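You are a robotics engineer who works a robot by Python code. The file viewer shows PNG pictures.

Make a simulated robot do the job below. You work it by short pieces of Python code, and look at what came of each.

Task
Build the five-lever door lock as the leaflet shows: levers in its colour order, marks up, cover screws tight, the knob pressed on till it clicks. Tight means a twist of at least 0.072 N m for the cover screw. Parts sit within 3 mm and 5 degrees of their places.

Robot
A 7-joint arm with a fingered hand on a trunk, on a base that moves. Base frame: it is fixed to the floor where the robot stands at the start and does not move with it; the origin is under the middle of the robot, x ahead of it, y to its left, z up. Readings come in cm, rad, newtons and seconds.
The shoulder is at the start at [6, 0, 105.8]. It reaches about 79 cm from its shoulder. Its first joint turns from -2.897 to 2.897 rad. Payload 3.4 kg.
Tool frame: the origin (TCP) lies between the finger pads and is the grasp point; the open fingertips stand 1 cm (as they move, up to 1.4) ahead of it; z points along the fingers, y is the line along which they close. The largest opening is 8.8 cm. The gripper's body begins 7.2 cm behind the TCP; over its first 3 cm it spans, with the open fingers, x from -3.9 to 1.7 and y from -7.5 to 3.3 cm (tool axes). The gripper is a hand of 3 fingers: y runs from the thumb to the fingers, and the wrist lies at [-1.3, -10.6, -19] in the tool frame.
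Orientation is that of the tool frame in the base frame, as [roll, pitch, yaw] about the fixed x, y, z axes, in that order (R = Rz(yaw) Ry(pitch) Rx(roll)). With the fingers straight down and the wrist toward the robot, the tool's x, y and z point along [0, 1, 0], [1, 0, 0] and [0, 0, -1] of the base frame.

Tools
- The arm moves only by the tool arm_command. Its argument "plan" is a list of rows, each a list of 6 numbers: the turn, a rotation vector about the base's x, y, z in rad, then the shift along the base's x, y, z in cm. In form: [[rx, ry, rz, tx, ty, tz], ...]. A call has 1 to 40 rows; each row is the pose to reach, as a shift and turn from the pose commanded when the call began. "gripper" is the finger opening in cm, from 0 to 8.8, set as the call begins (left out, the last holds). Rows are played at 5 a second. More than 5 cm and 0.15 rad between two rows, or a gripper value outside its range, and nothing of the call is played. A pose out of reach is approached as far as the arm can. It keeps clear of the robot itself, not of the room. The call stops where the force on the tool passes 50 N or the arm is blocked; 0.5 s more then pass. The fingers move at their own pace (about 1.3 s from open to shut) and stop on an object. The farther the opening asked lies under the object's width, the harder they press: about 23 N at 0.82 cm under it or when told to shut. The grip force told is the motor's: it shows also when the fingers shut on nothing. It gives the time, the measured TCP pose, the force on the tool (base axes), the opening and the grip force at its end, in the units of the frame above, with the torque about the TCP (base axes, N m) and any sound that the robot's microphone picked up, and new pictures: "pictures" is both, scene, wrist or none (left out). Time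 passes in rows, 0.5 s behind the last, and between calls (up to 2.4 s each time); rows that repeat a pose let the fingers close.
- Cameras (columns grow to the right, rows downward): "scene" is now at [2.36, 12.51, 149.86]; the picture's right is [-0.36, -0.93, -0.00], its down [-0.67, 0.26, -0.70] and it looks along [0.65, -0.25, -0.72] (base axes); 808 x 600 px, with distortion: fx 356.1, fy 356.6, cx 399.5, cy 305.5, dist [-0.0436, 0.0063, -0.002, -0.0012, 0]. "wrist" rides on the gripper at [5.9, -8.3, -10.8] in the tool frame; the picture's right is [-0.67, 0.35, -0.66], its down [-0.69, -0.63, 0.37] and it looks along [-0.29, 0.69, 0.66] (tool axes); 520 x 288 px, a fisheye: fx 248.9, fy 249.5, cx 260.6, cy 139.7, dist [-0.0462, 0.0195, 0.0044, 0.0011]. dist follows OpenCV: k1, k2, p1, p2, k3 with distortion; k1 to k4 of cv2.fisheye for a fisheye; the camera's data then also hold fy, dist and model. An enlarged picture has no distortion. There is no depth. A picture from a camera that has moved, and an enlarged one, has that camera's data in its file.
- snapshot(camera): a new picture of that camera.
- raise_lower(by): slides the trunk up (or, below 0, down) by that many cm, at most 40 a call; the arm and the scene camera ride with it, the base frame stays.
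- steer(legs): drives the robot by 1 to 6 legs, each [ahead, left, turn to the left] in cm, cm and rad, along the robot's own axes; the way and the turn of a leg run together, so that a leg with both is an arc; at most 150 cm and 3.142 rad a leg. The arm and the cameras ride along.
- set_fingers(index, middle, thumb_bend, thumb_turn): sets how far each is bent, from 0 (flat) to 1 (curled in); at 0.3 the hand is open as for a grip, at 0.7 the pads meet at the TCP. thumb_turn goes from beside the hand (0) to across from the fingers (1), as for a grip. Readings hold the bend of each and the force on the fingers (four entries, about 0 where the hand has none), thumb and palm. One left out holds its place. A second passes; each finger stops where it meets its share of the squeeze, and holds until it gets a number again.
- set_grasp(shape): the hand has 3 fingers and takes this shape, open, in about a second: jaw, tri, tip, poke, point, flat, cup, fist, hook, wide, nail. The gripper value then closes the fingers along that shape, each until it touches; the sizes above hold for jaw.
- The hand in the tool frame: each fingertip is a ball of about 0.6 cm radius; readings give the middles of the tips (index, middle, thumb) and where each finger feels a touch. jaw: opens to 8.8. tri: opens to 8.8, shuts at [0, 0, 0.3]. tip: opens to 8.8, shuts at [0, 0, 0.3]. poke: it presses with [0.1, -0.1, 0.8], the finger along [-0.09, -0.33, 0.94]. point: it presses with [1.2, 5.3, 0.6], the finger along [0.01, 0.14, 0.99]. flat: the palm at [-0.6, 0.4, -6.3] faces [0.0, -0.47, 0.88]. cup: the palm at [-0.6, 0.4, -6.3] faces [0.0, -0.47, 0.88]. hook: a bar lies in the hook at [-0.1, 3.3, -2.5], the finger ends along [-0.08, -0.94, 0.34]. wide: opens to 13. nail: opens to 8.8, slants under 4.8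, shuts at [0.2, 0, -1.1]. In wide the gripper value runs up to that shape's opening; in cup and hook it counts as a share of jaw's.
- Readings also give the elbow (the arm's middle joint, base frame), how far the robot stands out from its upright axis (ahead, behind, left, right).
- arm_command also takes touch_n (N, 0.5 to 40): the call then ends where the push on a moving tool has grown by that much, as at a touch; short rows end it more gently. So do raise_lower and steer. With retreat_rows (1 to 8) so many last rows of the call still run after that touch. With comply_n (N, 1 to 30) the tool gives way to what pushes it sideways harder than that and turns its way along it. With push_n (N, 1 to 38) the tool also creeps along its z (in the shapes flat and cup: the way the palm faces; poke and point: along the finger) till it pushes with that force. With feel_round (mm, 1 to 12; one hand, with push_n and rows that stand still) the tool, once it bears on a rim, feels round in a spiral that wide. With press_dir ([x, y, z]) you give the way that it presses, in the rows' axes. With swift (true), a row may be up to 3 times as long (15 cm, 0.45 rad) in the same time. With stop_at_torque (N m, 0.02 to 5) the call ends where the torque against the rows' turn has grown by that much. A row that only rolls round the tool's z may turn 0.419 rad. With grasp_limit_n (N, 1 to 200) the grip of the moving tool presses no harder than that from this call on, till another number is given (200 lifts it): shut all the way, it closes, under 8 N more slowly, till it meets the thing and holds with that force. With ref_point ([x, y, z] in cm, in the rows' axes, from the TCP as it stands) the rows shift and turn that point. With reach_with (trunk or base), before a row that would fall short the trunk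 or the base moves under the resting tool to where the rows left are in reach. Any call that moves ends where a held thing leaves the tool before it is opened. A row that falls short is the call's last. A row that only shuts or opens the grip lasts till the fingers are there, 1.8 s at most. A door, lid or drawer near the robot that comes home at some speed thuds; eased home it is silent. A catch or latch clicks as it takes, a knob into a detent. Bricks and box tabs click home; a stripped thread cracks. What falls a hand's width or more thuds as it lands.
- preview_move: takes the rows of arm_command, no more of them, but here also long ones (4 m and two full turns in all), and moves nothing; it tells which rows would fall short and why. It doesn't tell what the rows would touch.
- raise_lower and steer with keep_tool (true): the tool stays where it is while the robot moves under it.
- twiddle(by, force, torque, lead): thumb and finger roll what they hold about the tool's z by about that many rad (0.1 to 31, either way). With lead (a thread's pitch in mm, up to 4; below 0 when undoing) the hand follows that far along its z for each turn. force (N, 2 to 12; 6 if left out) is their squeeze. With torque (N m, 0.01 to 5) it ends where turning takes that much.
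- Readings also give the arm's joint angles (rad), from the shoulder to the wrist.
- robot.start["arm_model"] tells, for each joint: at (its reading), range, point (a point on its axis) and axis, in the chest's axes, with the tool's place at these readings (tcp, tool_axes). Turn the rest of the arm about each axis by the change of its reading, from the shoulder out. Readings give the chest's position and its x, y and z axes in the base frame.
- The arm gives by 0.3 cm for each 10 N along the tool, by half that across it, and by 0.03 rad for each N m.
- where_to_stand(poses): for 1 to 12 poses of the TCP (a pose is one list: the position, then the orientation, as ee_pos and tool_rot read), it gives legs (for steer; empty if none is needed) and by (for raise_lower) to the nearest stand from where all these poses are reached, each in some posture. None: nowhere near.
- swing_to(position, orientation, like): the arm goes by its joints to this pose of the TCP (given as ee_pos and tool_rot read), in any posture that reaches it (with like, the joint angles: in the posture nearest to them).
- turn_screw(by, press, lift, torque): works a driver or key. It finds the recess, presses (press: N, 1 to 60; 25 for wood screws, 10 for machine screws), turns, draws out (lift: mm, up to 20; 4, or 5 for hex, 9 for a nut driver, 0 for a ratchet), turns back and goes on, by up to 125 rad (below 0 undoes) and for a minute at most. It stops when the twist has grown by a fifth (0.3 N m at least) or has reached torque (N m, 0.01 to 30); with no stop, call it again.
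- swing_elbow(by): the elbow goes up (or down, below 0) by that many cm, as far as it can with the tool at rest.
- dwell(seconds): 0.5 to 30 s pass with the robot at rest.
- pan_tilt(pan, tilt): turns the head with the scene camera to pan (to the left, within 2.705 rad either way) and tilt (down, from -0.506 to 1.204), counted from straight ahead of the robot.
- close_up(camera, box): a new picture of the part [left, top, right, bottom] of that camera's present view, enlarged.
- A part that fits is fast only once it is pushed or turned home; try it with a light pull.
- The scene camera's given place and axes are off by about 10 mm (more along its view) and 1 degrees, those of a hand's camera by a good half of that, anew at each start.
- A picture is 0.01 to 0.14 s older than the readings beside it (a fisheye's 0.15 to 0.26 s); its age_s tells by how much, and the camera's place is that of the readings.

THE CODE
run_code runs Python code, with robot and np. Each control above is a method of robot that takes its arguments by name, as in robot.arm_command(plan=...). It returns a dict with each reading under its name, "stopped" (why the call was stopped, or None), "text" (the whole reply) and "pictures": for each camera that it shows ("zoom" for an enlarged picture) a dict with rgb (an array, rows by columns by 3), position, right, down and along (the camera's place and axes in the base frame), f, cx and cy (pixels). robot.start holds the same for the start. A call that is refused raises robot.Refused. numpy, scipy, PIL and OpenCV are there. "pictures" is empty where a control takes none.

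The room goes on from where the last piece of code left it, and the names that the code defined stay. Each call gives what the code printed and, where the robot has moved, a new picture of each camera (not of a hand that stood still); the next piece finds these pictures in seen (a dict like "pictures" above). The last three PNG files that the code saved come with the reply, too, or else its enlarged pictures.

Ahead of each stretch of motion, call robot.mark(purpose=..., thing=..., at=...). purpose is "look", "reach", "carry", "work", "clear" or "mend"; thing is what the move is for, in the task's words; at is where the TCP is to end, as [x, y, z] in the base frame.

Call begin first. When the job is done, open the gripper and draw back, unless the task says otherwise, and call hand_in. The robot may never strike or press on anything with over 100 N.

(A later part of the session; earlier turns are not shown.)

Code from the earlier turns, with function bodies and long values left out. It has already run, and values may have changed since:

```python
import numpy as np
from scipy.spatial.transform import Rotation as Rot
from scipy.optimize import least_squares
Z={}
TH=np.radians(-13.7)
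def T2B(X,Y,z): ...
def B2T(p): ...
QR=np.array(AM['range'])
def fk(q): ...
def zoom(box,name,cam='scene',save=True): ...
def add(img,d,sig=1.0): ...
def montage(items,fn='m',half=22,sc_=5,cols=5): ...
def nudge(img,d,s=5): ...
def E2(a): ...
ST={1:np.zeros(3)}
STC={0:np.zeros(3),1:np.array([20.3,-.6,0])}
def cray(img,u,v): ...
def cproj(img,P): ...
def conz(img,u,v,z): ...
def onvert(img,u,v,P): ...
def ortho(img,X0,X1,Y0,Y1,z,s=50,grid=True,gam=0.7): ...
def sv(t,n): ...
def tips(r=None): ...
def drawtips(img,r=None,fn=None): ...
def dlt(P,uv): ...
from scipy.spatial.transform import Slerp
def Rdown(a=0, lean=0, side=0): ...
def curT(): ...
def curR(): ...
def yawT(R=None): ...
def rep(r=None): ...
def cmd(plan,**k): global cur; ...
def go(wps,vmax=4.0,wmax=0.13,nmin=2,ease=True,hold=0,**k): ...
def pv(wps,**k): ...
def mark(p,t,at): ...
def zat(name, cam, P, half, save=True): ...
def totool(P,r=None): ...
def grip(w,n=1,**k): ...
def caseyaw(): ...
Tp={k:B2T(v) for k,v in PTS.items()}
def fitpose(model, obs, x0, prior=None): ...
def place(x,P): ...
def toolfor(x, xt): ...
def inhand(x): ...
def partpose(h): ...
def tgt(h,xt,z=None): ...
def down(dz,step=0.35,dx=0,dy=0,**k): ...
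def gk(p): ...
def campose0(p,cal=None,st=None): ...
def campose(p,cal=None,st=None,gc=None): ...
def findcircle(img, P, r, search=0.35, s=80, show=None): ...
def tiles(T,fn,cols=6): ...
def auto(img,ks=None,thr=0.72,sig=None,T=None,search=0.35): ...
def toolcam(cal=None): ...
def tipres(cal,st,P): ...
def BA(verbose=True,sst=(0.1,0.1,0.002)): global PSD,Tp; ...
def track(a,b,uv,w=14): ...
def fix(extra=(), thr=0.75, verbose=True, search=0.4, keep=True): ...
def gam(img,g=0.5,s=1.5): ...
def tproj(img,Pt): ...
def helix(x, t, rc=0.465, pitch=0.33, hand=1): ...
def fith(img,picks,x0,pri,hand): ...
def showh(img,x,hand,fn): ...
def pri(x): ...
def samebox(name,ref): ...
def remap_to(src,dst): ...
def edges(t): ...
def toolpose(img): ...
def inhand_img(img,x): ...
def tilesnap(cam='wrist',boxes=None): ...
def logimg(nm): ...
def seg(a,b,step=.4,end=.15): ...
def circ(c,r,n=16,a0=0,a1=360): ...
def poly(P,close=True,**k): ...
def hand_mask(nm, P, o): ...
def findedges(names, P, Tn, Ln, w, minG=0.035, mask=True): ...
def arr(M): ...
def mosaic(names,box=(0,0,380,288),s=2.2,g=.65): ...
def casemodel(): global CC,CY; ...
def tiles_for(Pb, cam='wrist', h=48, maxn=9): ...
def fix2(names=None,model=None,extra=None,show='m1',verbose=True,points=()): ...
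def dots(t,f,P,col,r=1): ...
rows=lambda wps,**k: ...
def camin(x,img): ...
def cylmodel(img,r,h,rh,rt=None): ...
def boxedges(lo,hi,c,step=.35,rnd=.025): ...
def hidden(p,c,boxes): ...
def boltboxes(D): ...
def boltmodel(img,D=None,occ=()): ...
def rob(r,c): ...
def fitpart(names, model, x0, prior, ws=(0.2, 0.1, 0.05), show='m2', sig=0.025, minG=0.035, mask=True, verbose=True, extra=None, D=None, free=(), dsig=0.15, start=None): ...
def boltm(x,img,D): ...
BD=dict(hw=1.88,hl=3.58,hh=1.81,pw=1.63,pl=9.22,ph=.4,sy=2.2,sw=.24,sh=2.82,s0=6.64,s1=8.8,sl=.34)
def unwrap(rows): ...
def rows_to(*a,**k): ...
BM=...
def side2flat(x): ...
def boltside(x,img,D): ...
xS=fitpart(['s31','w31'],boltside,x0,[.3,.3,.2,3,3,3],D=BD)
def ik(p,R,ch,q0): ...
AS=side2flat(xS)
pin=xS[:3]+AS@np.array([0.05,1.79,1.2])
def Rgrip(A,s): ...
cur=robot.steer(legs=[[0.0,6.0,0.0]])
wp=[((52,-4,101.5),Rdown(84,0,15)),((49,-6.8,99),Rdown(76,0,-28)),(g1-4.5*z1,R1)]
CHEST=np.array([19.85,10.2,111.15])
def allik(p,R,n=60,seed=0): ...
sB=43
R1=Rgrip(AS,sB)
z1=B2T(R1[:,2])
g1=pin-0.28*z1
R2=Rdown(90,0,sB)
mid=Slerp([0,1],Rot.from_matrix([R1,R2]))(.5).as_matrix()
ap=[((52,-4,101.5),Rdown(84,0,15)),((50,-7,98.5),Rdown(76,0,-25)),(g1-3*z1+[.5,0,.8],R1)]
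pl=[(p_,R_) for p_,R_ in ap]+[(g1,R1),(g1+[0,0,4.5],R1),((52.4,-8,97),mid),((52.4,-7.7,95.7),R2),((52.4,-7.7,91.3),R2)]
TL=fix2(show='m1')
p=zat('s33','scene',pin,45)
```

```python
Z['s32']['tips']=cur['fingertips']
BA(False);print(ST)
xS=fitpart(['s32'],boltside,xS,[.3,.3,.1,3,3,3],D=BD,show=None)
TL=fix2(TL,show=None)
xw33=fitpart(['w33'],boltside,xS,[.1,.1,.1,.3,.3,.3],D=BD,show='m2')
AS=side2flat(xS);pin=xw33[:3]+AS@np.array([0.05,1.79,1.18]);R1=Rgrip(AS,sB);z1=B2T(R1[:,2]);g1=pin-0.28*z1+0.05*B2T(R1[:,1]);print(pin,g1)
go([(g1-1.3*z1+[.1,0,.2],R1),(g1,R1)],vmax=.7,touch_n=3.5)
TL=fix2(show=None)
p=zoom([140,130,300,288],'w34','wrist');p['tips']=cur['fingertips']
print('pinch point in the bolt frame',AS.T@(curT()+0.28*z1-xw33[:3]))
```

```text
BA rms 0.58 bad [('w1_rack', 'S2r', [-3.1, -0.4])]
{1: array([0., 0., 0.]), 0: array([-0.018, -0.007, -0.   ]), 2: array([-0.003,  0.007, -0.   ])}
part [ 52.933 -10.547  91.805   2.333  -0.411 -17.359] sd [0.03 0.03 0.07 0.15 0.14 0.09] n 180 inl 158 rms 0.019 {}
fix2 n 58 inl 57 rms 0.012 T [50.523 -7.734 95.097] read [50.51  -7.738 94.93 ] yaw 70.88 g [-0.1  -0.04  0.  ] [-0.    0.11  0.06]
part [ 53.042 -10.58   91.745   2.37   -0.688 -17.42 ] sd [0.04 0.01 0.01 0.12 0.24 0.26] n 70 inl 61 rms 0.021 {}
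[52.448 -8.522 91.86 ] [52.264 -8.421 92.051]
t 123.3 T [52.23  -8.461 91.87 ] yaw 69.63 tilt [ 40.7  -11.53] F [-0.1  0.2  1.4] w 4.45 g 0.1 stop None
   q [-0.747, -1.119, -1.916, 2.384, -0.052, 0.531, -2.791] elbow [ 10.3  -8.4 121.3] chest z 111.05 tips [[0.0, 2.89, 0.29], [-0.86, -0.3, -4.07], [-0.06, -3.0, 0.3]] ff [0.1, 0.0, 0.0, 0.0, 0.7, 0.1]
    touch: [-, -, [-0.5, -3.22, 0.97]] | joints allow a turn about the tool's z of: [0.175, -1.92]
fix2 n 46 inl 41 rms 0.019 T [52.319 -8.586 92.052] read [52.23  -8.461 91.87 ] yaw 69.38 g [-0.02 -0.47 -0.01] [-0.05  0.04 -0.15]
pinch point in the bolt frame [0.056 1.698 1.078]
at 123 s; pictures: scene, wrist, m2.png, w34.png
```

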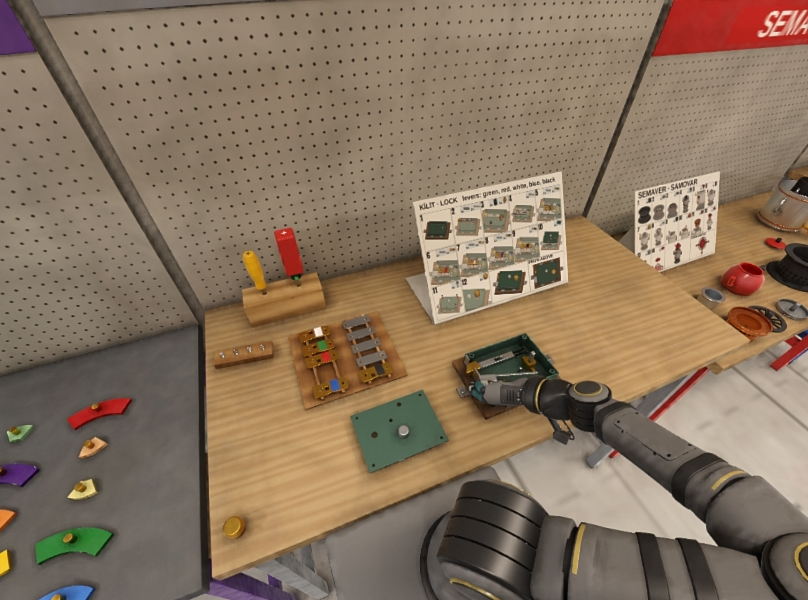

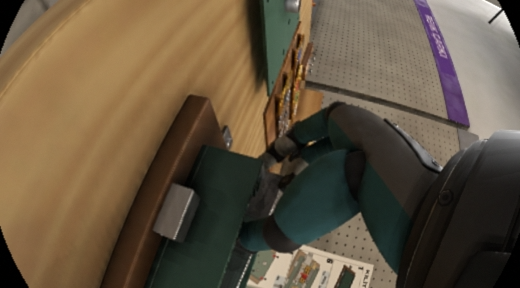

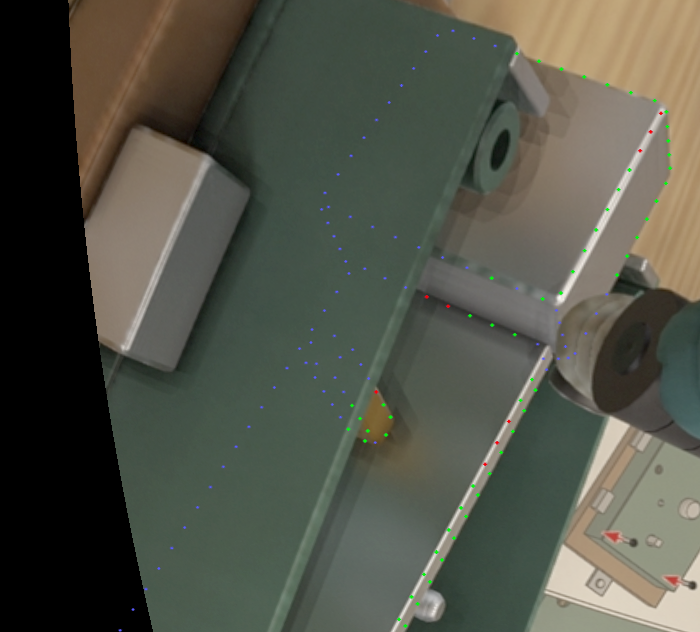

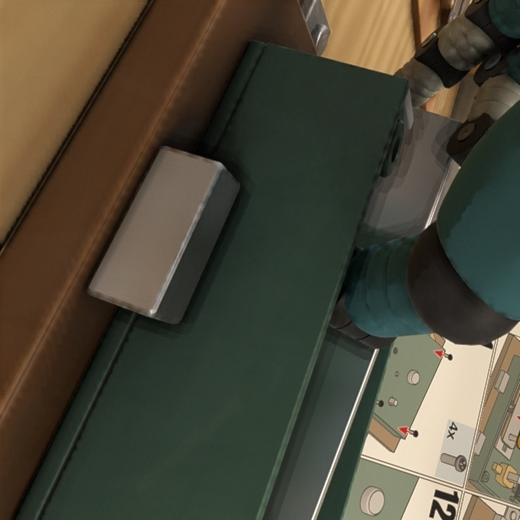

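```python
cmd([[0,0,0,-0.03,0,0]],gripper=0.0,grasp_limit_n=11)
r=go([(curT()+[0,0,1.5],None),(curT()+[0,0,4.3],None)],vmax=1.0)
TL=fix2(show=None)
p=zoom([140,130,300,288],'w35','wrist');p['tips']=cur['fingertips']
p=zat('s35','scene',curT()+[0,-3,0],55)
```

```text
t 124.6 T [52.254 -8.475 91.84 ] yaw 69.80 tilt [ 40.75 -11.35] F [-0.2  0.3 -0.4] w 3.0 g 4.7 stop None
   q [-0.742, -1.136, -1.909, 2.384, -0.089, 0.532, -2.759] elbow [ 10.3  -8.7 121.1] chest z 111.03 tips [[-0.02, 2.16, 0.44], [-0.7, -0.27, -4.33], [-0.02, -2.18, 0.32]] ff [6.5, 0.1, 0.0, 0.0, 8.2, 0.0]
    touch: [[-0.09, 1.79, 0.39], -, [0.04, -1.86, 0.43]] | joints allow a turn about the tool's z of: [0.175, -1.92]
t 126.4 T [52.246 -8.529 96.27 ] yaw 69.63 tilt [ 40.66 -11.27] F [ 0.2  0.3 -2. ] w 3.07 g 11.3 stop None
   q [-0.653, -1.065, -1.744, 2.409, -0.031, 0.606, -2.677] elbow [  9.8  -6.6 123.1] chest z 111.03 tips [[0.08, 1.97, 0.31], [-0.74, -0.23, -4.85], [0.23, -2.23, 0.19]] ff [10.6, 0.1, 0.0, 0.0, 11.0, 0.0]
    touch: [[0.05, 1.64, 0.26], -, [0.07, -1.84, 0.2]] | joints allow a turn about the tool's z of: [0.0, -2.094]
fix2 n 53 inl 52 rms 0.013 T [52.383 -8.376 96.195] read [52.246 -8.529 96.27 ] yaw 69.74 g [0.1  0.03 0.07] [ 0.23  0.14 -0.16]
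at 126 s; pictures: scene, wrist, w35.png, s35.png
```

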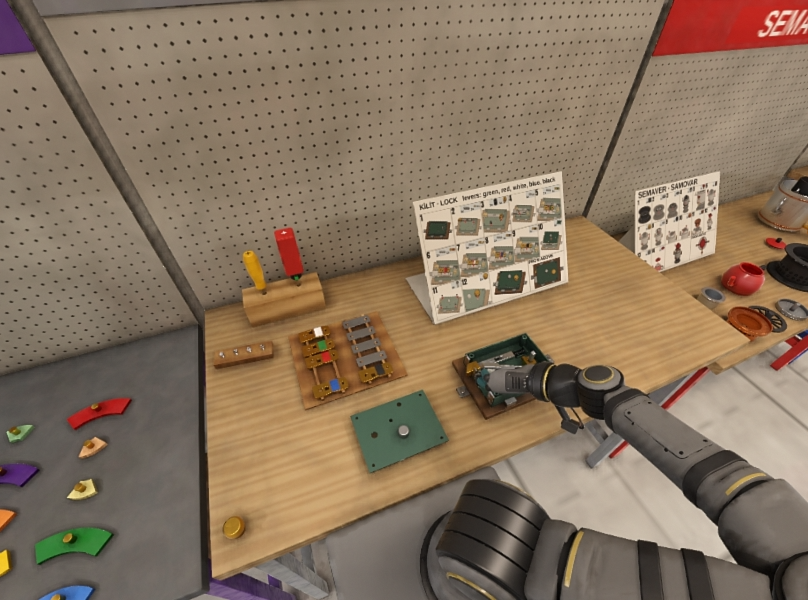

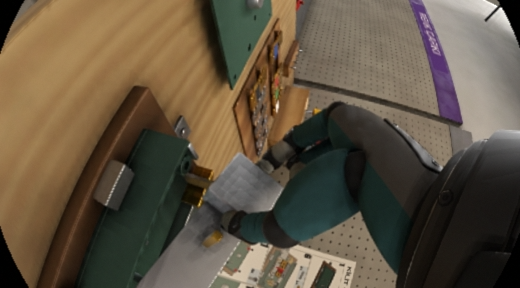

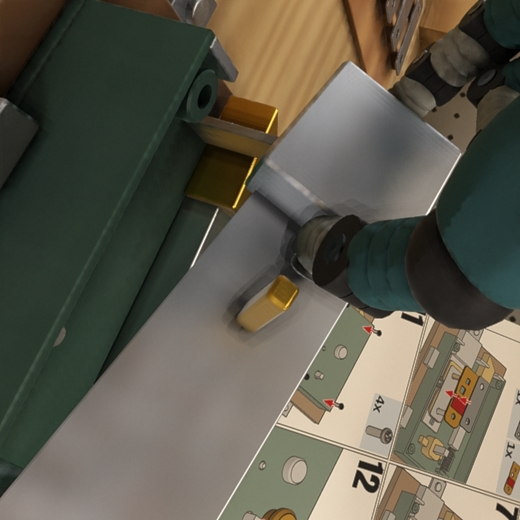

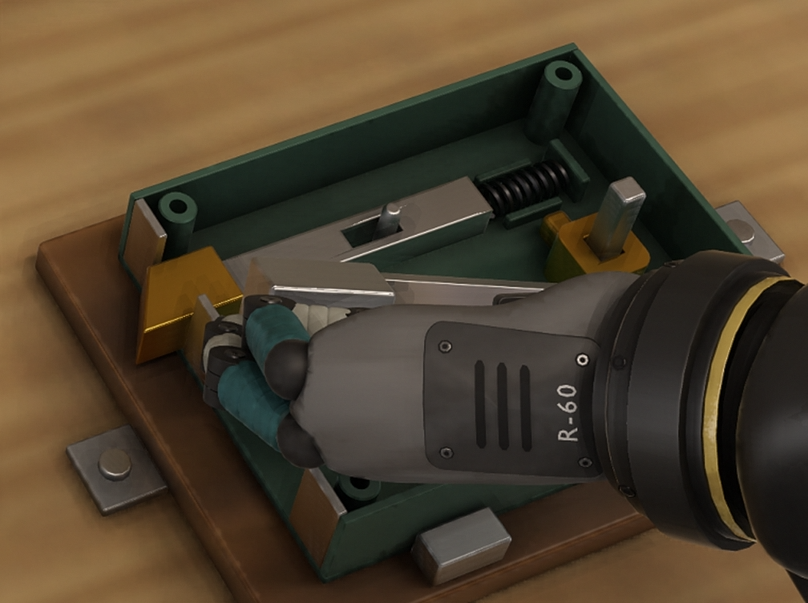

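```python
BM.update({'hTs2':(-1.88,0,1.81)})
ob=[('w35','hTo2',349,61),('w35','hTs2',264,163),('w35','st',286,292),('s35','hTs',394,294),('s35','hTo',276,290)]
A0=Rot.from_euler('xyz',[2,0,-17.5],degrees=True)*Rot.from_euler('y',-55,degrees=True)
x0=np.r_[curT()-A0.apply([0,1.79,1.25]),A0.as_euler('xyz',degrees=True)]
x1=fitpose(BM,ob,x0,prior=[.5,.5,.5,30,30,30])
x35=fitpart(['w35','s35'],boltm,x1,[.3,.3,.3,5,5,5],D=BD)
def padsin(x):
    A=Rot.from_euler('xyz',x[3:],degrees=True).inv();return [A.apply(B2T(t)-x[:3]).round(2) for t in tips()[[0,2]]]
print(padsin(x35),'tail',place(x35,[1.63,-9.22,0]),place(x35,[-1.63,-9.22,0]))
```

```text
pose [ 52.879 -10.4    95.184  23.867 -66.501 -40.501] sd [0.062 0.031 0.062 1.556 1.356 1.183] res(mm) [0.2 0.1 0.1 0.5 1.6]
part [ 52.954 -10.475  95.139  23.312 -68.068 -40.853] sd [0.01 0.01 0.01 0.46 0.25 0.44] n 102 inl 85 rms 0.020 {}
[array([-0.1 ,  3.87,  1.13]), array([ 0.26, -0.32,  1.37])] tail [ 50.436 -19.492  95.288] [ 49.515 -18.695  92.264]
at 126 s; pictures: m2.png
```

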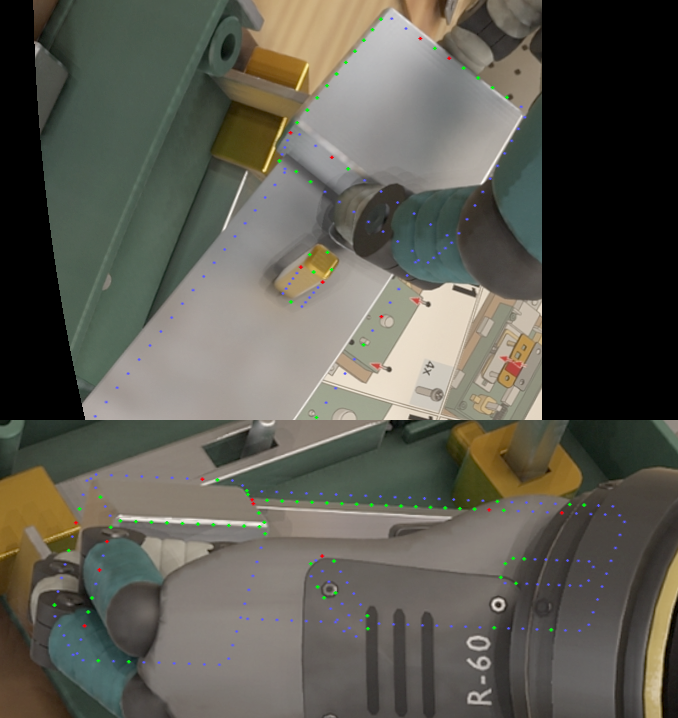

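```python
def fitlines(model,ob,lines,x0,prior):
    def W(x,P): return T2B(*(Rot.from_euler('xyz',x[3:],degrees=True).apply(P)+x[:3]))
    def res(x):
        out=[]
        for img,k,u,v in ob:
            o,d=cray(img,u,v);out+=list(np.cross(W(x,np.array(model[k],float))-o,d)/.05)
        for img,a,b,uvs in lines:
            A,B=W(x,np.array(a,float)),W(x,np.array(b,float))
            for u,v in uvs:
                o,d=cray(img,u,v);n=np.cross(d,B-A);out.append((A-o)@n/np.linalg.norm(n)/.02)
        return np.r_[out,(x-x0)/np.array(prior)]
    r=least_squares(res,np.array(x0,float));print('pose',r.x,'cost',r.cost);return r.x
L_=[('w35',(-1.61,0,.38),(-1.61,-9,.38),[(230,220),(100,378),(2,495)]),('w35',(1.61,0,.38),(1.61,-9,.38),[(340,319),(280,418),(218,518)]),('s35',(1.61,0,.02),(1.61,-9,.02),[(385,273),(540,284)])]
x1=fitlines(BM,ob,L_,x35,[.5,.5,.5,30,30,30])
x35=fitpart(['w35'],boltm,x1,[.1,.1,.1,5,3,5],D=BD,ws=(.12,.06))
A=Rot.from_euler('xyz',x35[3:],degrees=True).as_matrix();print('axes',A.T)
print(padsin(x35),'tail',place(x35,[1.63,-9.22,0]),place(x35,[-1.63,-9.22,0]))
```

```text
pose [ 52.721 -10.441  94.981  20.503 -61.588 -37.571] cost 14.441667622115737
part [ 52.883 -10.36   94.95   21.594 -62.09  -37.955] sd [0.03 0.01 0.01 0.48 0.26 0.4 ] n 78 inl 73 rms 0.015 {}
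axes [[ 0.369 -0.288  0.884]
 [ 0.315  0.933  0.172]
 [-0.874  0.215  0.435]]
[array([-0.07,  3.83,  1.05]), array([ 0.35, -0.34,  1.39])] tail [ 50.577 -19.433  94.802] [ 49.373 -18.494  91.921]
at 126 s; pictures: m2.png
```

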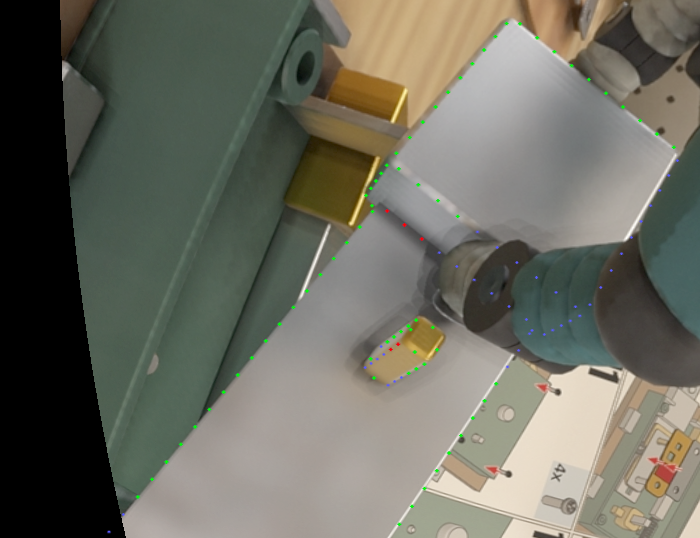

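```python
print('opening',B2T(conz('s24c',222,425,92.9)),B2T(conz('s24c',167,318,92.9)))
hO=inhand(x35);piv=Tp['piv']
xtB=np.array([piv[0],piv[1]+6.64+0.5,93.85,0,0,0.0])
A0=Rot.from_euler('xyz',x35[3:],degrees=True)
def atpinch(Ar,z):
    R=E2(TH)@Ar.as_matrix()@hO[1].T;return np.array([52.4,-8.2,z]),R
yw=lambda a:Rot.from_euler('z',a,degrees=True);rl=lambda a:Rot.from_euler('y',a,degrees=True);pt=lambda a:Rot.from_euler('x',a,degrees=True)
wp=[atpinch(yw(-17)*pt(1)*rl(-62),96.6),atpinch(yw(-6)*rl(-32),96.3),tgt(hO,xtB)]
pv(wp+[tgt(hO,xtB,89.8)],wmax=.11)
rr=rows_to(wp,wmax=.11);rr=[[0.]*6]+rr
cmd(rr,gripper=0.0,grasp_limit_n=15)
TL=fix2(show=None)
p=zoom([140,130,300,288],'w36','wrist');p['tips']=cur['fingertips']
p=zoom([450,325,570,420],'s36')
```

```text
opening [50.23  -7.449 92.9  ] [54.241 -7.726 92.9  ]
16 every row is in reach
fingertips at the last pose, as now bent (base frame): [[49.5, -17.8, 90.9], [51.4, -20.0, 95.8], [48.8, -22.0, 91.2]]
t 130.1 T [52.757 -7.457 95.26 ] yaw 96.79 tilt [-15.7   -4.27] F [-0.8  0.1 -3. ] w 2.83 g 14.9 stop None
   q [-1.772, -0.866, -2.164, 1.667, -0.295, 1.508, -1.888] elbow [ 32.7 -10.  126.6] chest z 111.11 tips [[0.11, 1.96, 0.24], [-0.74, -0.23, -4.85], [0.01, -2.29, 0.33]] ff [13.9, 0.0, 0.0, 0.1, 13.9, 0.0]
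    touch: [[0.09, 1.67, 0.41], -, [-0.13, -1.93, 0.23]] | joints allow a turn about the tool's z of: [1.92, -1.571]
fix2 n 124 inl 123 rms 0.013 T [52.725 -7.526 95.335] read [52.757 -7.457 95.26 ] yaw 96.54 g [ 0.07 -0.12 -0.17] [-0.06  0.05  0.01]
at 130 s; pictures: scene, wrist, w36.png, s36.png
```

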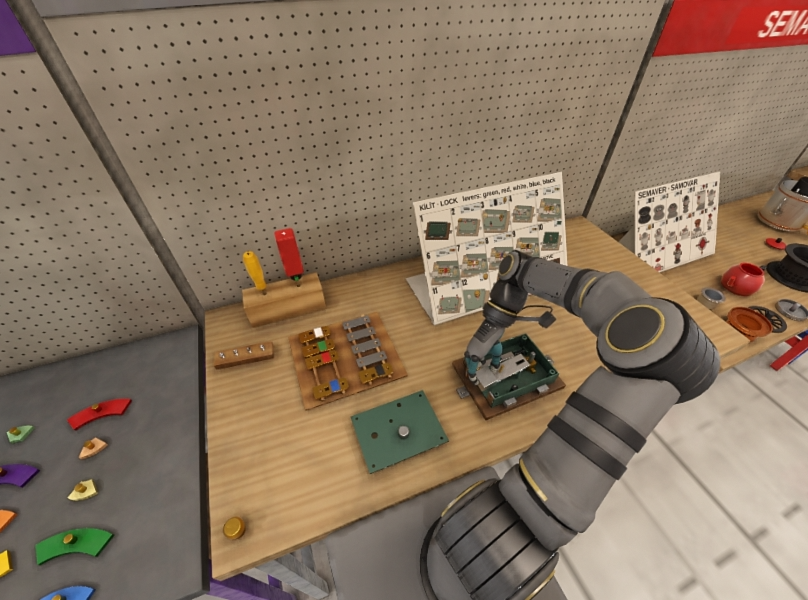

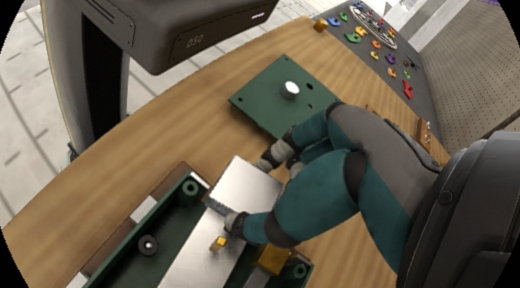

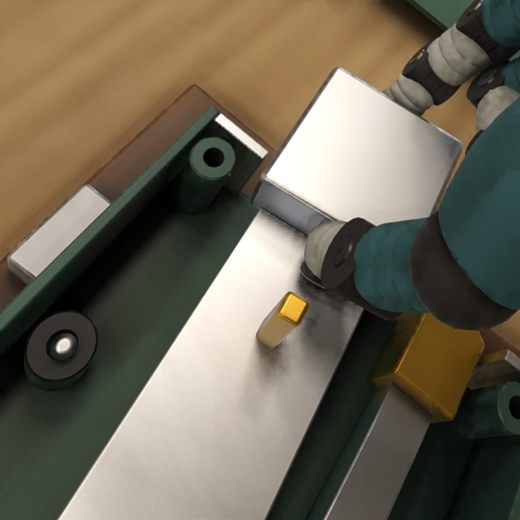

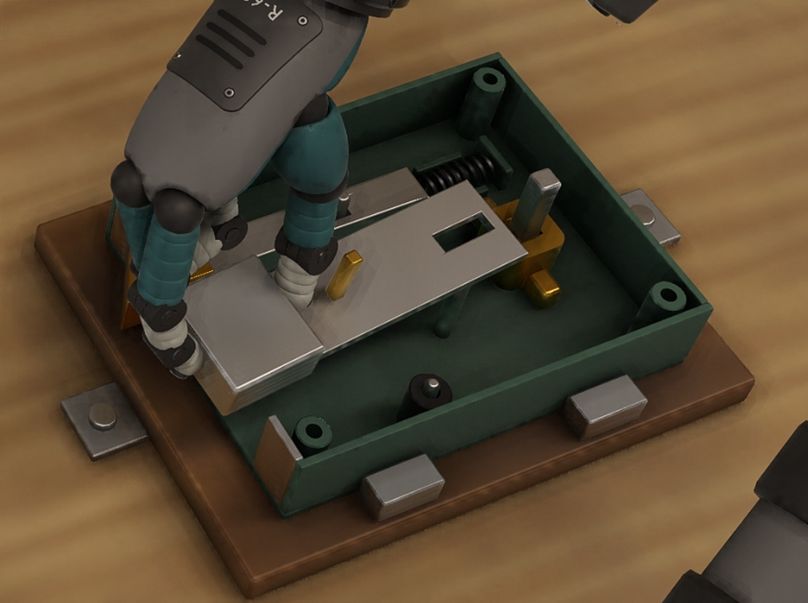

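```python
print(auto('s36',['bBR','bFR','bFL']))
BM.update({'tTl':(-1.63,-9.22,.4),'hBo2':(-1.88,3.58,0)})
ob=[('w36','hTo2',337,67),('w36','hTs2',265,181),('w36','st',294,308),('w36','hTo',462,141),('s36','hTs2',324,346),('s36','hTo2',236,389),('s36','hTs',257,258),('s36','tT',467,180),('s36','tTl',528,252),('s36','st',353,257)]
x1=fitpose(BM,ob,partpose(hO))
x36=fitpart(['w36','s36'],boltm,x1,[.2,.2,.2,3,3,3],D=BD,ws=(.12,.06))
print(padsin(x36),'slot',place(x36,[0,-7.1,0]),piv)
sv(np.hstack([ortho(i,49,57,-10,-6,92.9,s=70) for i in('s24c','s1_case','w1_case')]),'o1')
```

```text
['bBR', 'bFR', 'bFL']
pose [52.752 -9.349 93.628  0.951 -4.624  5.834] sd [0.024 0.012 0.025 0.203 0.623 0.177] res(mm) [0.2 0.9 0.2 0.9 0.7 1.  1.6 0.5 0.6 0.1]
part [52.749 -9.351 93.704  0.935 -4.829  5.748] sd [0.   0.   0.01 0.08 0.17 0.05] n 251 inl 231 rms 0.015 {}
[array([0.05, 3.79, 1.29]), array([ 0.23, -0.46,  1.4 ])] slot [ 53.469 -16.413  93.589] [ 52.407 -16.519  93.421]
at 130 s; pictures: m2.png, o1.png
```

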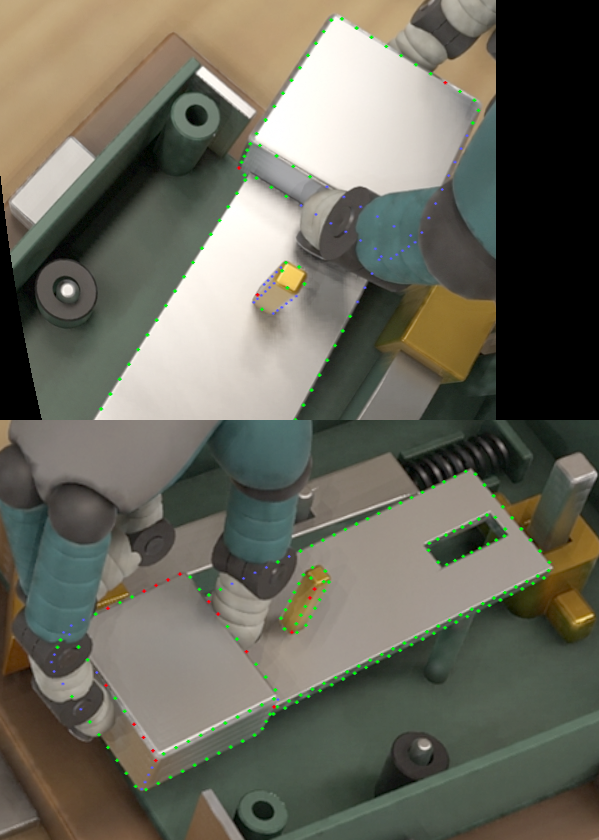

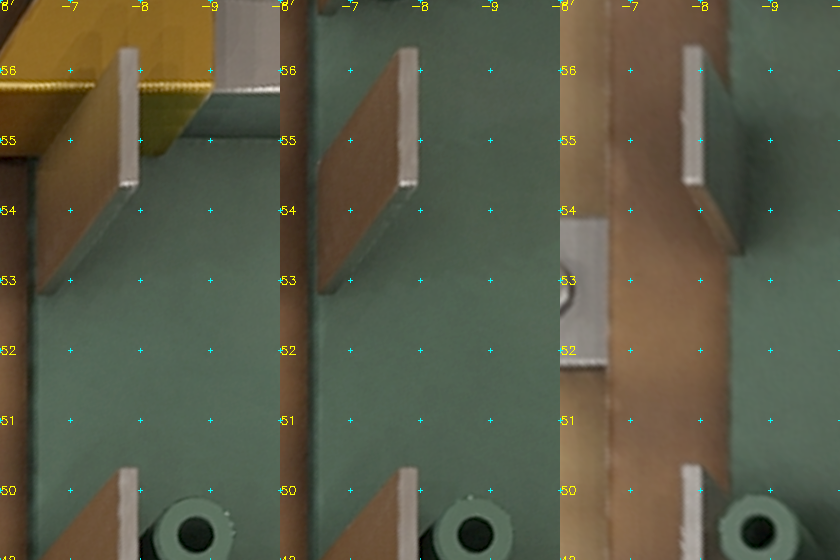

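```python
hO=inhand(x36);xtB=np.array([52.405,-9.46,93.68,0,0,0.0])
go([tgt(hO,xtB)],vmax=.3,wmax=.04)
def boltlook(n,x0):
    fix2(show=None)
    p=zoom([140,130,300,288],'w%d'%n,'wrist',False);p['tips']=cur['fingertips'];zoom([450,325,570,420],'s%d'%n,save=False)
    return fitpart(['w%d'%n,'s%d'%n],boltm,partpose(hO) if x0 is None else x0,[.2,.2,.2,3,3,3],D=BD,ws=(.25,.12,.06))
x37=boltlook(37,None);print(padsin(x37),'slot',place(x37,[0,-7.05,0]),'head',place(x37,[0,1.6,0]))
```

```text
t 131.7 T [52.737 -7.503 95.21 ] yaw 90.49 tilt [-20.81  -3.7 ] F [-0.3 -0.2 -2.7] w 2.83 g 14.9 stop None
   q [-1.808, -0.88, -2.204, 1.628, -0.279, 1.531, -1.773] elbow [ 33.4 -10.2 126.3] chest z 111.11 tips [[0.0, 1.97, 0.21], [-0.74, -0.23, -4.85], [0.12, -2.31, 0.31]] ff [14.2, 0.0, 0.1, 0.0, 14.2, 0.1]
    touch: [[-0.08, 1.72, 0.45], -, [-0.01, -1.84, 0.15]] | joints allow a turn about the tool's z of: [1.745, -1.571]
fix2 n 75 inl 75 rms 0.011 T [52.683 -7.612 95.217] read [52.737 -7.503 95.21 ] yaw 90.60 g [ 0.01 -0.02 -0.02] [ 0.01  0.22 -0.  ]
part [52.295 -9.489 93.691 -0.915 -0.08  -2.325] sd [0.01 0.   0.01 0.08 0.2  0.06] n 249 inl 211 rms 0.020 {}
[array([0.09, 3.82, 1.28]), array([ 0.26, -0.46,  1.41])] slot [ 52.009 -16.532  93.804] head [52.36  -7.89  93.666]
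at 132 s; pictures: scene, wrist, m2.png
```

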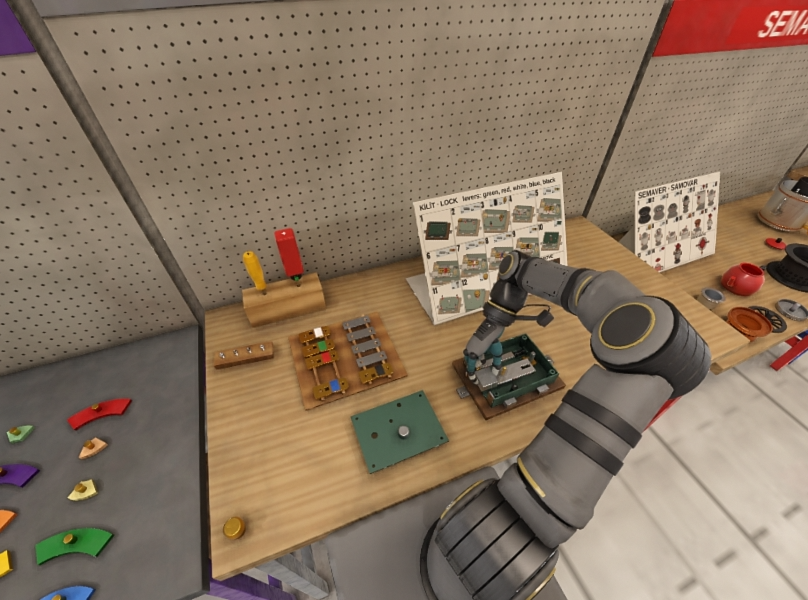

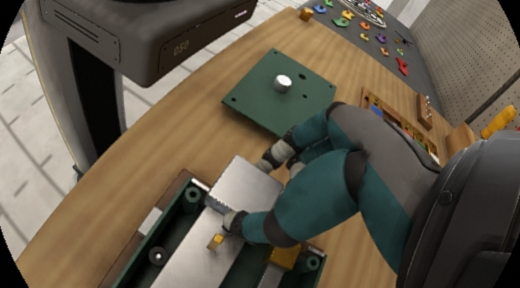

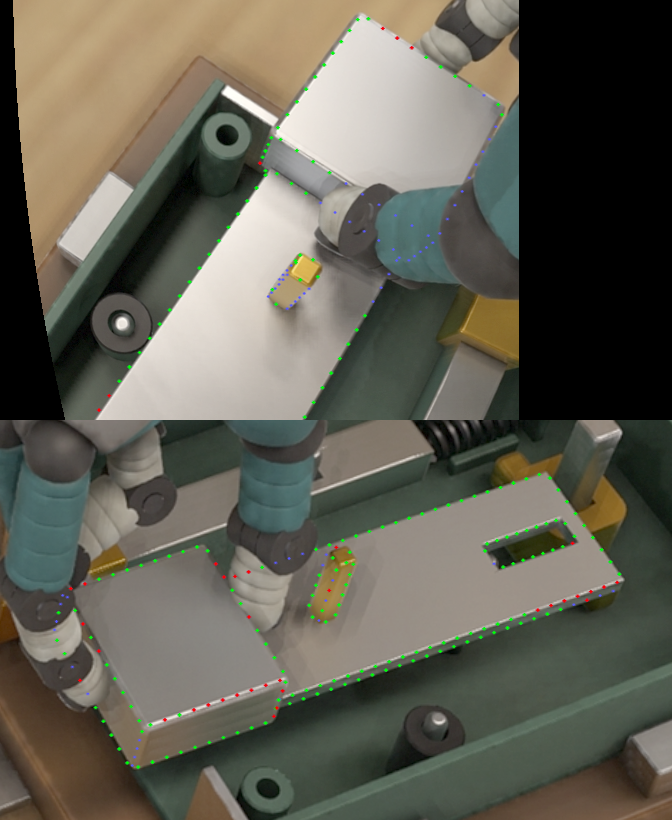

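```python
print(auto('s37',['bBR','bFR','bFL']));BA(False);fix2(show=None)
xa=fitpart(['s37'],boltm,x37,[.2,.2,.05,1,1,3],D=BD,ws=(.12,.06),show=None)
xb=fitpart(['w37'],boltm,x37,[.2,.2,.1,1,1,3],D=BD,ws=(.12,.06),show=None)
x37=fitpart(['w37','s37'],boltm,x37,[.2,.2,.2,3,3,3],D=BD,ws=(.12,.06),show=None)
piv=Tp['piv'];print(piv)
for x in(xa,xb,x37): print(place(x,[0,-7.05,0]),place(x,[0,1.6,0]))
```

```text
['bBR', 'bFR', 'bFL']
BA rms 0.57 bad [('w1_rack', 'S2r', [-3.1, -0.4])]
fix2 n 73 inl 73 rms 0.010 T [52.688 -7.608 95.208] read [52.737 -7.503 95.21 ] yaw 90.60 g [ 0.01 -0.02 -0.01] [ 0.01  0.23 -0.01]
part [52.272 -9.47  93.736 -1.064 -0.723 -2.356] sd [0.02 0.02 0.04 0.1  0.19 0.06] n 185 inl 167 rms 0.015 {}
part [52.308 -9.451 93.682 -0.106 -0.132 -2.095] sd [0.01 0.02 0.03 0.29 0.31 0.1 ] n 70 inl 69 rms 0.013 {}
part [52.312 -9.492 93.689 -0.982 -1.07  -2.414] sd [0.   0.   0.01 0.08 0.17 0.05] n 254 inl 226 rms 0.016 {}
[ 52.407 -16.519  93.422]
[ 51.981 -16.513  93.867] [52.338 -7.872 93.706]
[ 52.05  -16.496  93.695] [52.366 -7.852 93.679]
[ 52.013 -16.535  93.81 ] [52.38  -7.894 93.662]
at 132 s; pictures: 532_zoom.png, 533_zoom.png
```

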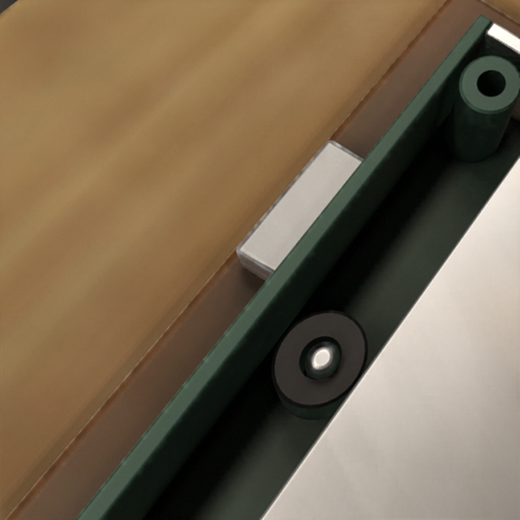

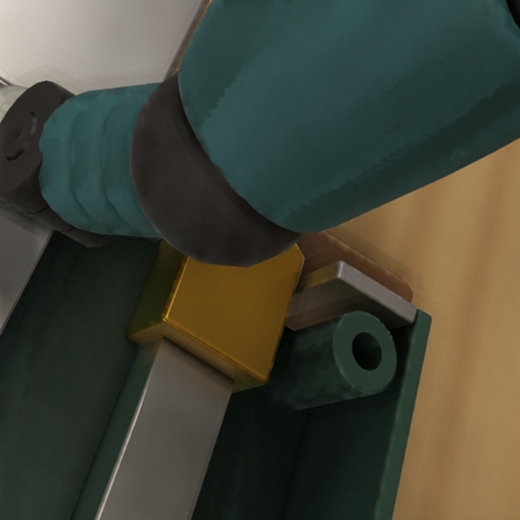

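```python
hO=inhand(x37);xtB=np.array([52.40,-9.46,93.42,-0.9,-0.7,0.0])
go([tgt(hO,xtB,93.62),tgt(hO,xtB)],vmax=.15,wmax=.015,ease=False)
x38=boltlook(38,None);print(padsin(x38),'slot',place(x38,[0,-7.05,0]),'head',place(x38,[0,1.6,0]))
```

```text
t 133.1 T [52.575 -7.553 94.89 ] yaw 92.84 tilt [-21.04  -4.23] F [-0.4  0.1 -2.5] w 2.83 g 15.2 stop None
   q [-1.827, -0.901, -2.206, 1.613, -0.298, 1.55, -1.787] elbow [ 34.  -10.  125.9] chest z 111.11 tips [[0.0, 1.97, 0.21], [-0.74, -0.23, -4.85], [0.12, -2.31, 0.31]] ff [14.1, 0.0, 0.0, 0.1, 14.1, 0.0]
    touch: [[-0.03, 1.68, 0.41], -, [0.03, -2.0, 0.23]] | joints allow a turn about the tool's z of: [1.92, -1.396]
fix2 n 86 inl 86 rms 0.013 T [52.779 -7.541 94.995] read [52.575 -7.553 94.89 ] yaw 92.79 g [-0.01 -0.04  0.01] [-0.01  0.14  0.14]
part [52.458 -9.411 93.413 -0.505 -0.814 -0.353] sd [0.01 0.01 0.01 0.08 0.17 0.05] n 249 inl 203 rms 0.015 {}
[array([0.1 , 3.81, 1.32]), array([ 0.28, -0.47,  1.45])] slot [ 52.413 -16.46   93.475] head [52.468 -7.811 93.399]
at 133 s; pictures: scene, wrist, m2.png
```

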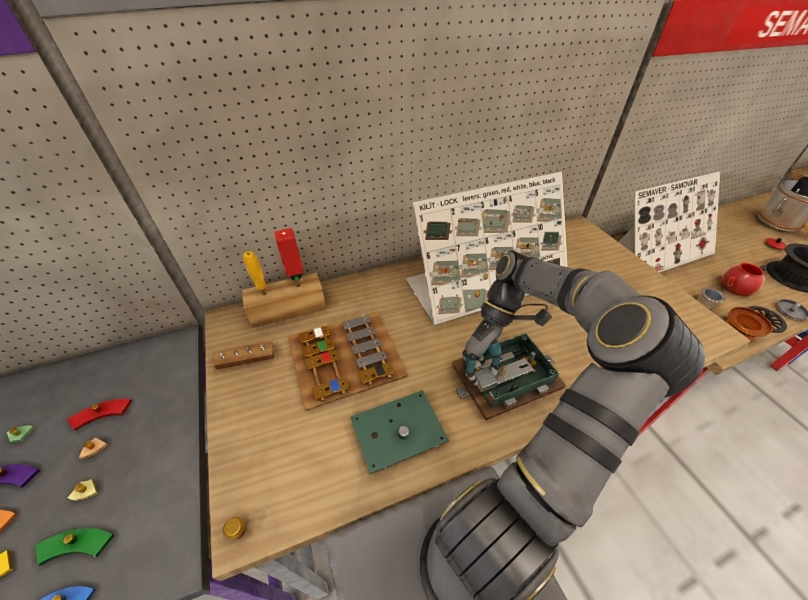

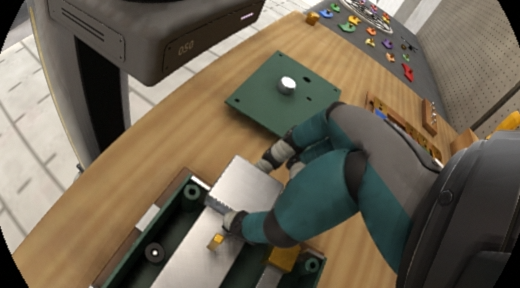

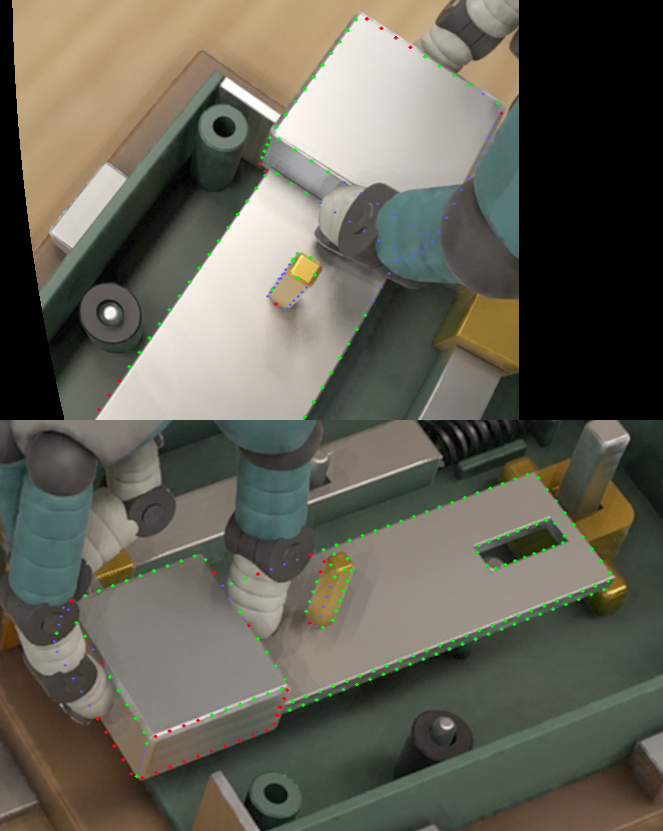

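```python
d=T2B(-0.04,-0.03,0)
rows_=[[0,0,0,float(d[0]),float(d[1]),-z] for z in (.12,.3,.5,.7,.9,1.2,1.6,2.1,2.6,3.0,3.3,3.55,3.75)]
cmd(rows_,touch_n=3.5)
hO=inhand_img('w38',x38)
x39=boltlook(39,None);print(padsin(x39),'slot',place(x39,[0,-7.05,0]),'head',place(x39,[0,1.6,0]))
```

```text
t 135.3 T [52.609 -7.566 93.93 ] yaw 92.84 tilt [-21.14  -4.24] F [ 0.7  0.1 -2. ] w 2.84 g 14.7 stop stopped in row 8: the force on the tool changed by as much as was asked; the commanded pose now lies on the row's line, as far along as the tool got
   q [-1.829, -0.925, -2.211, 1.616, -0.318, 1.531, -1.784] elbow [ 34.1 -10.5 125.4] chest z 111.1 tips [[0.0, 1.97, 0.21], [-0.74, -0.23, -4.85], [-0.06, -2.15, 0.37]] ff [14.6, 0.0, 0.0, 0.0, 14.5, 0.0]
    touch: [[-0.03, 1.71, 0.38], -, [0.03, -1.9, 0.22]] | joints allow a turn about the tool's z of: [1.745, -1.571] | stopped in row 8: the force on the tool changed by as much as was asked; the commanded pose now lies on the row's line, as far along as the tool got
fix2 n 111 inl 111 rms 0.012 T [52.692 -7.529 93.809] read [52.609 -7.566 93.93 ] yaw 92.91 g [-0.02  0.15 -0.08] [-0.05  0.06 -0.09]
part [52.266 -9.446 92.418 -0.879  9.124  0.647] sd [0.   0.   0.01 0.08 0.16 0.05] n 290 inl 260 rms 0.018 {}
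[array([0.08, 3.84, 1.18]), array([ 0.31, -0.27,  1.19])] slot [ 52.362 -16.495  92.525] head [52.244 -7.847 92.394]
at 135 s; pictures: scene, wrist, m2.png
```

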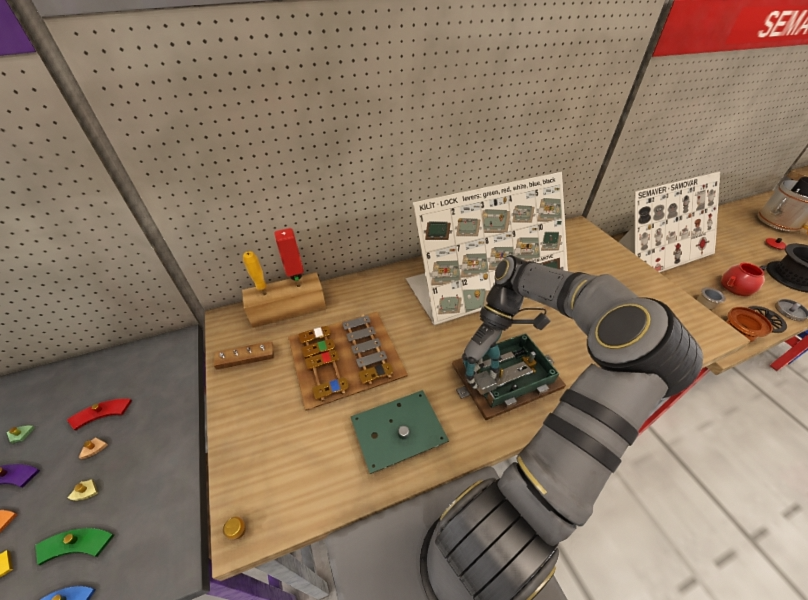

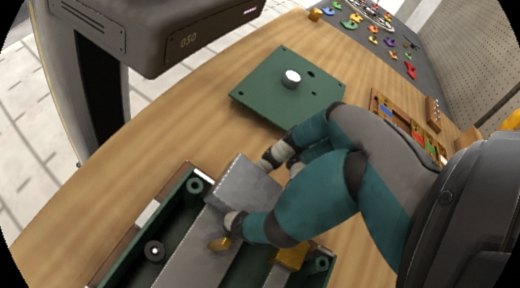

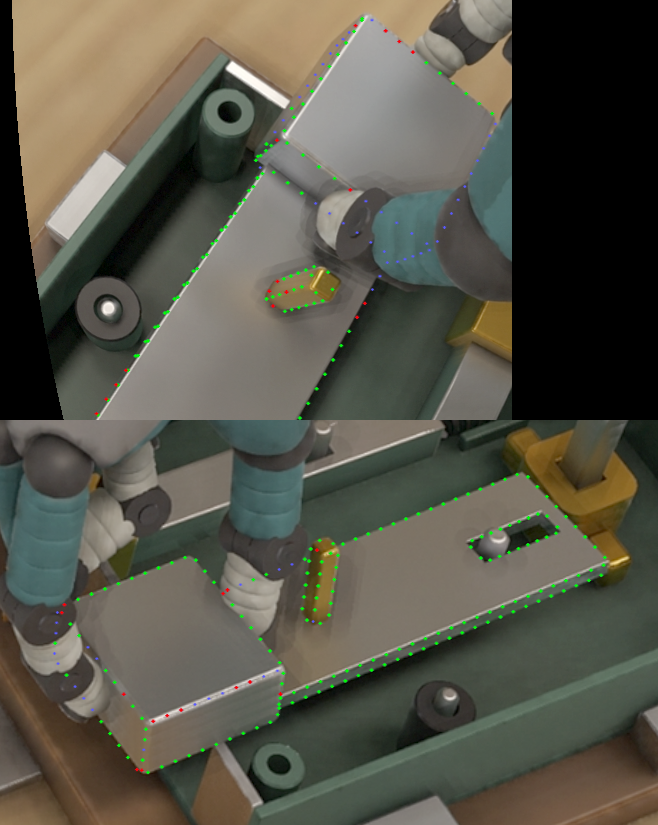

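```python
hO=inhand(x39);xtB=np.array([52.45,-9.46,92.8,-0.7,0,-0.3])
go([tgt(hO,[52.42,-9.45,92.68,-0.8,5,0]),tgt(hO,xtB)],vmax=.2,wmax=.04,ease=False)
x40=boltlook(40,None);print(padsin(x40),'slot',place(x40,[0,-7.05,0]),'head',place(x40,[0,1.6,0]))
```

```text
t 136.9 T [52.504 -7.684 94.18 ] yaw 92.04 tilt [-12.24  -3.96] F [-0.6  0.2 -2.7] w 2.81 g 14.4 stop None
   q [-1.684, -0.862, -2.126, 1.737, -0.297, 1.4, -1.874] elbow [ 31.  -10.5 126.8] chest z 111.11 tips [[0.0, 1.97, 0.21], [-0.74, -0.23, -4.85], [0.12, -2.3, 0.31]] ff [14.2, 0.0, 0.0, 0.0, 14.1, 0.0]
    touch: [[-0.02, 1.7, 0.38], -, [0.08, -1.82, 0.18]] | joints allow a turn about the tool's z of: [5.76, -1.745]
fix2 n 113 inl 113 rms 0.013 T [52.624 -7.67  94.232] read [52.504 -7.684 94.18 ] yaw 92.04 g [-0.02  0.32 -0.02] [ 0.03  0.13 -0.08]
part [52.452 -9.564 92.759 -0.347 -5.163 -0.405] sd [0.   0.   0.01 0.08 0.16 0.05] n 278 inl 267 rms 0.016 {}
[array([0.1 , 3.84, 1.17]), array([ 0.22, -0.43,  1.32])] slot [ 52.398 -16.614  92.802] head [52.464 -7.964 92.75 ]
at 137 s; pictures: scene, wrist, m2.png
```

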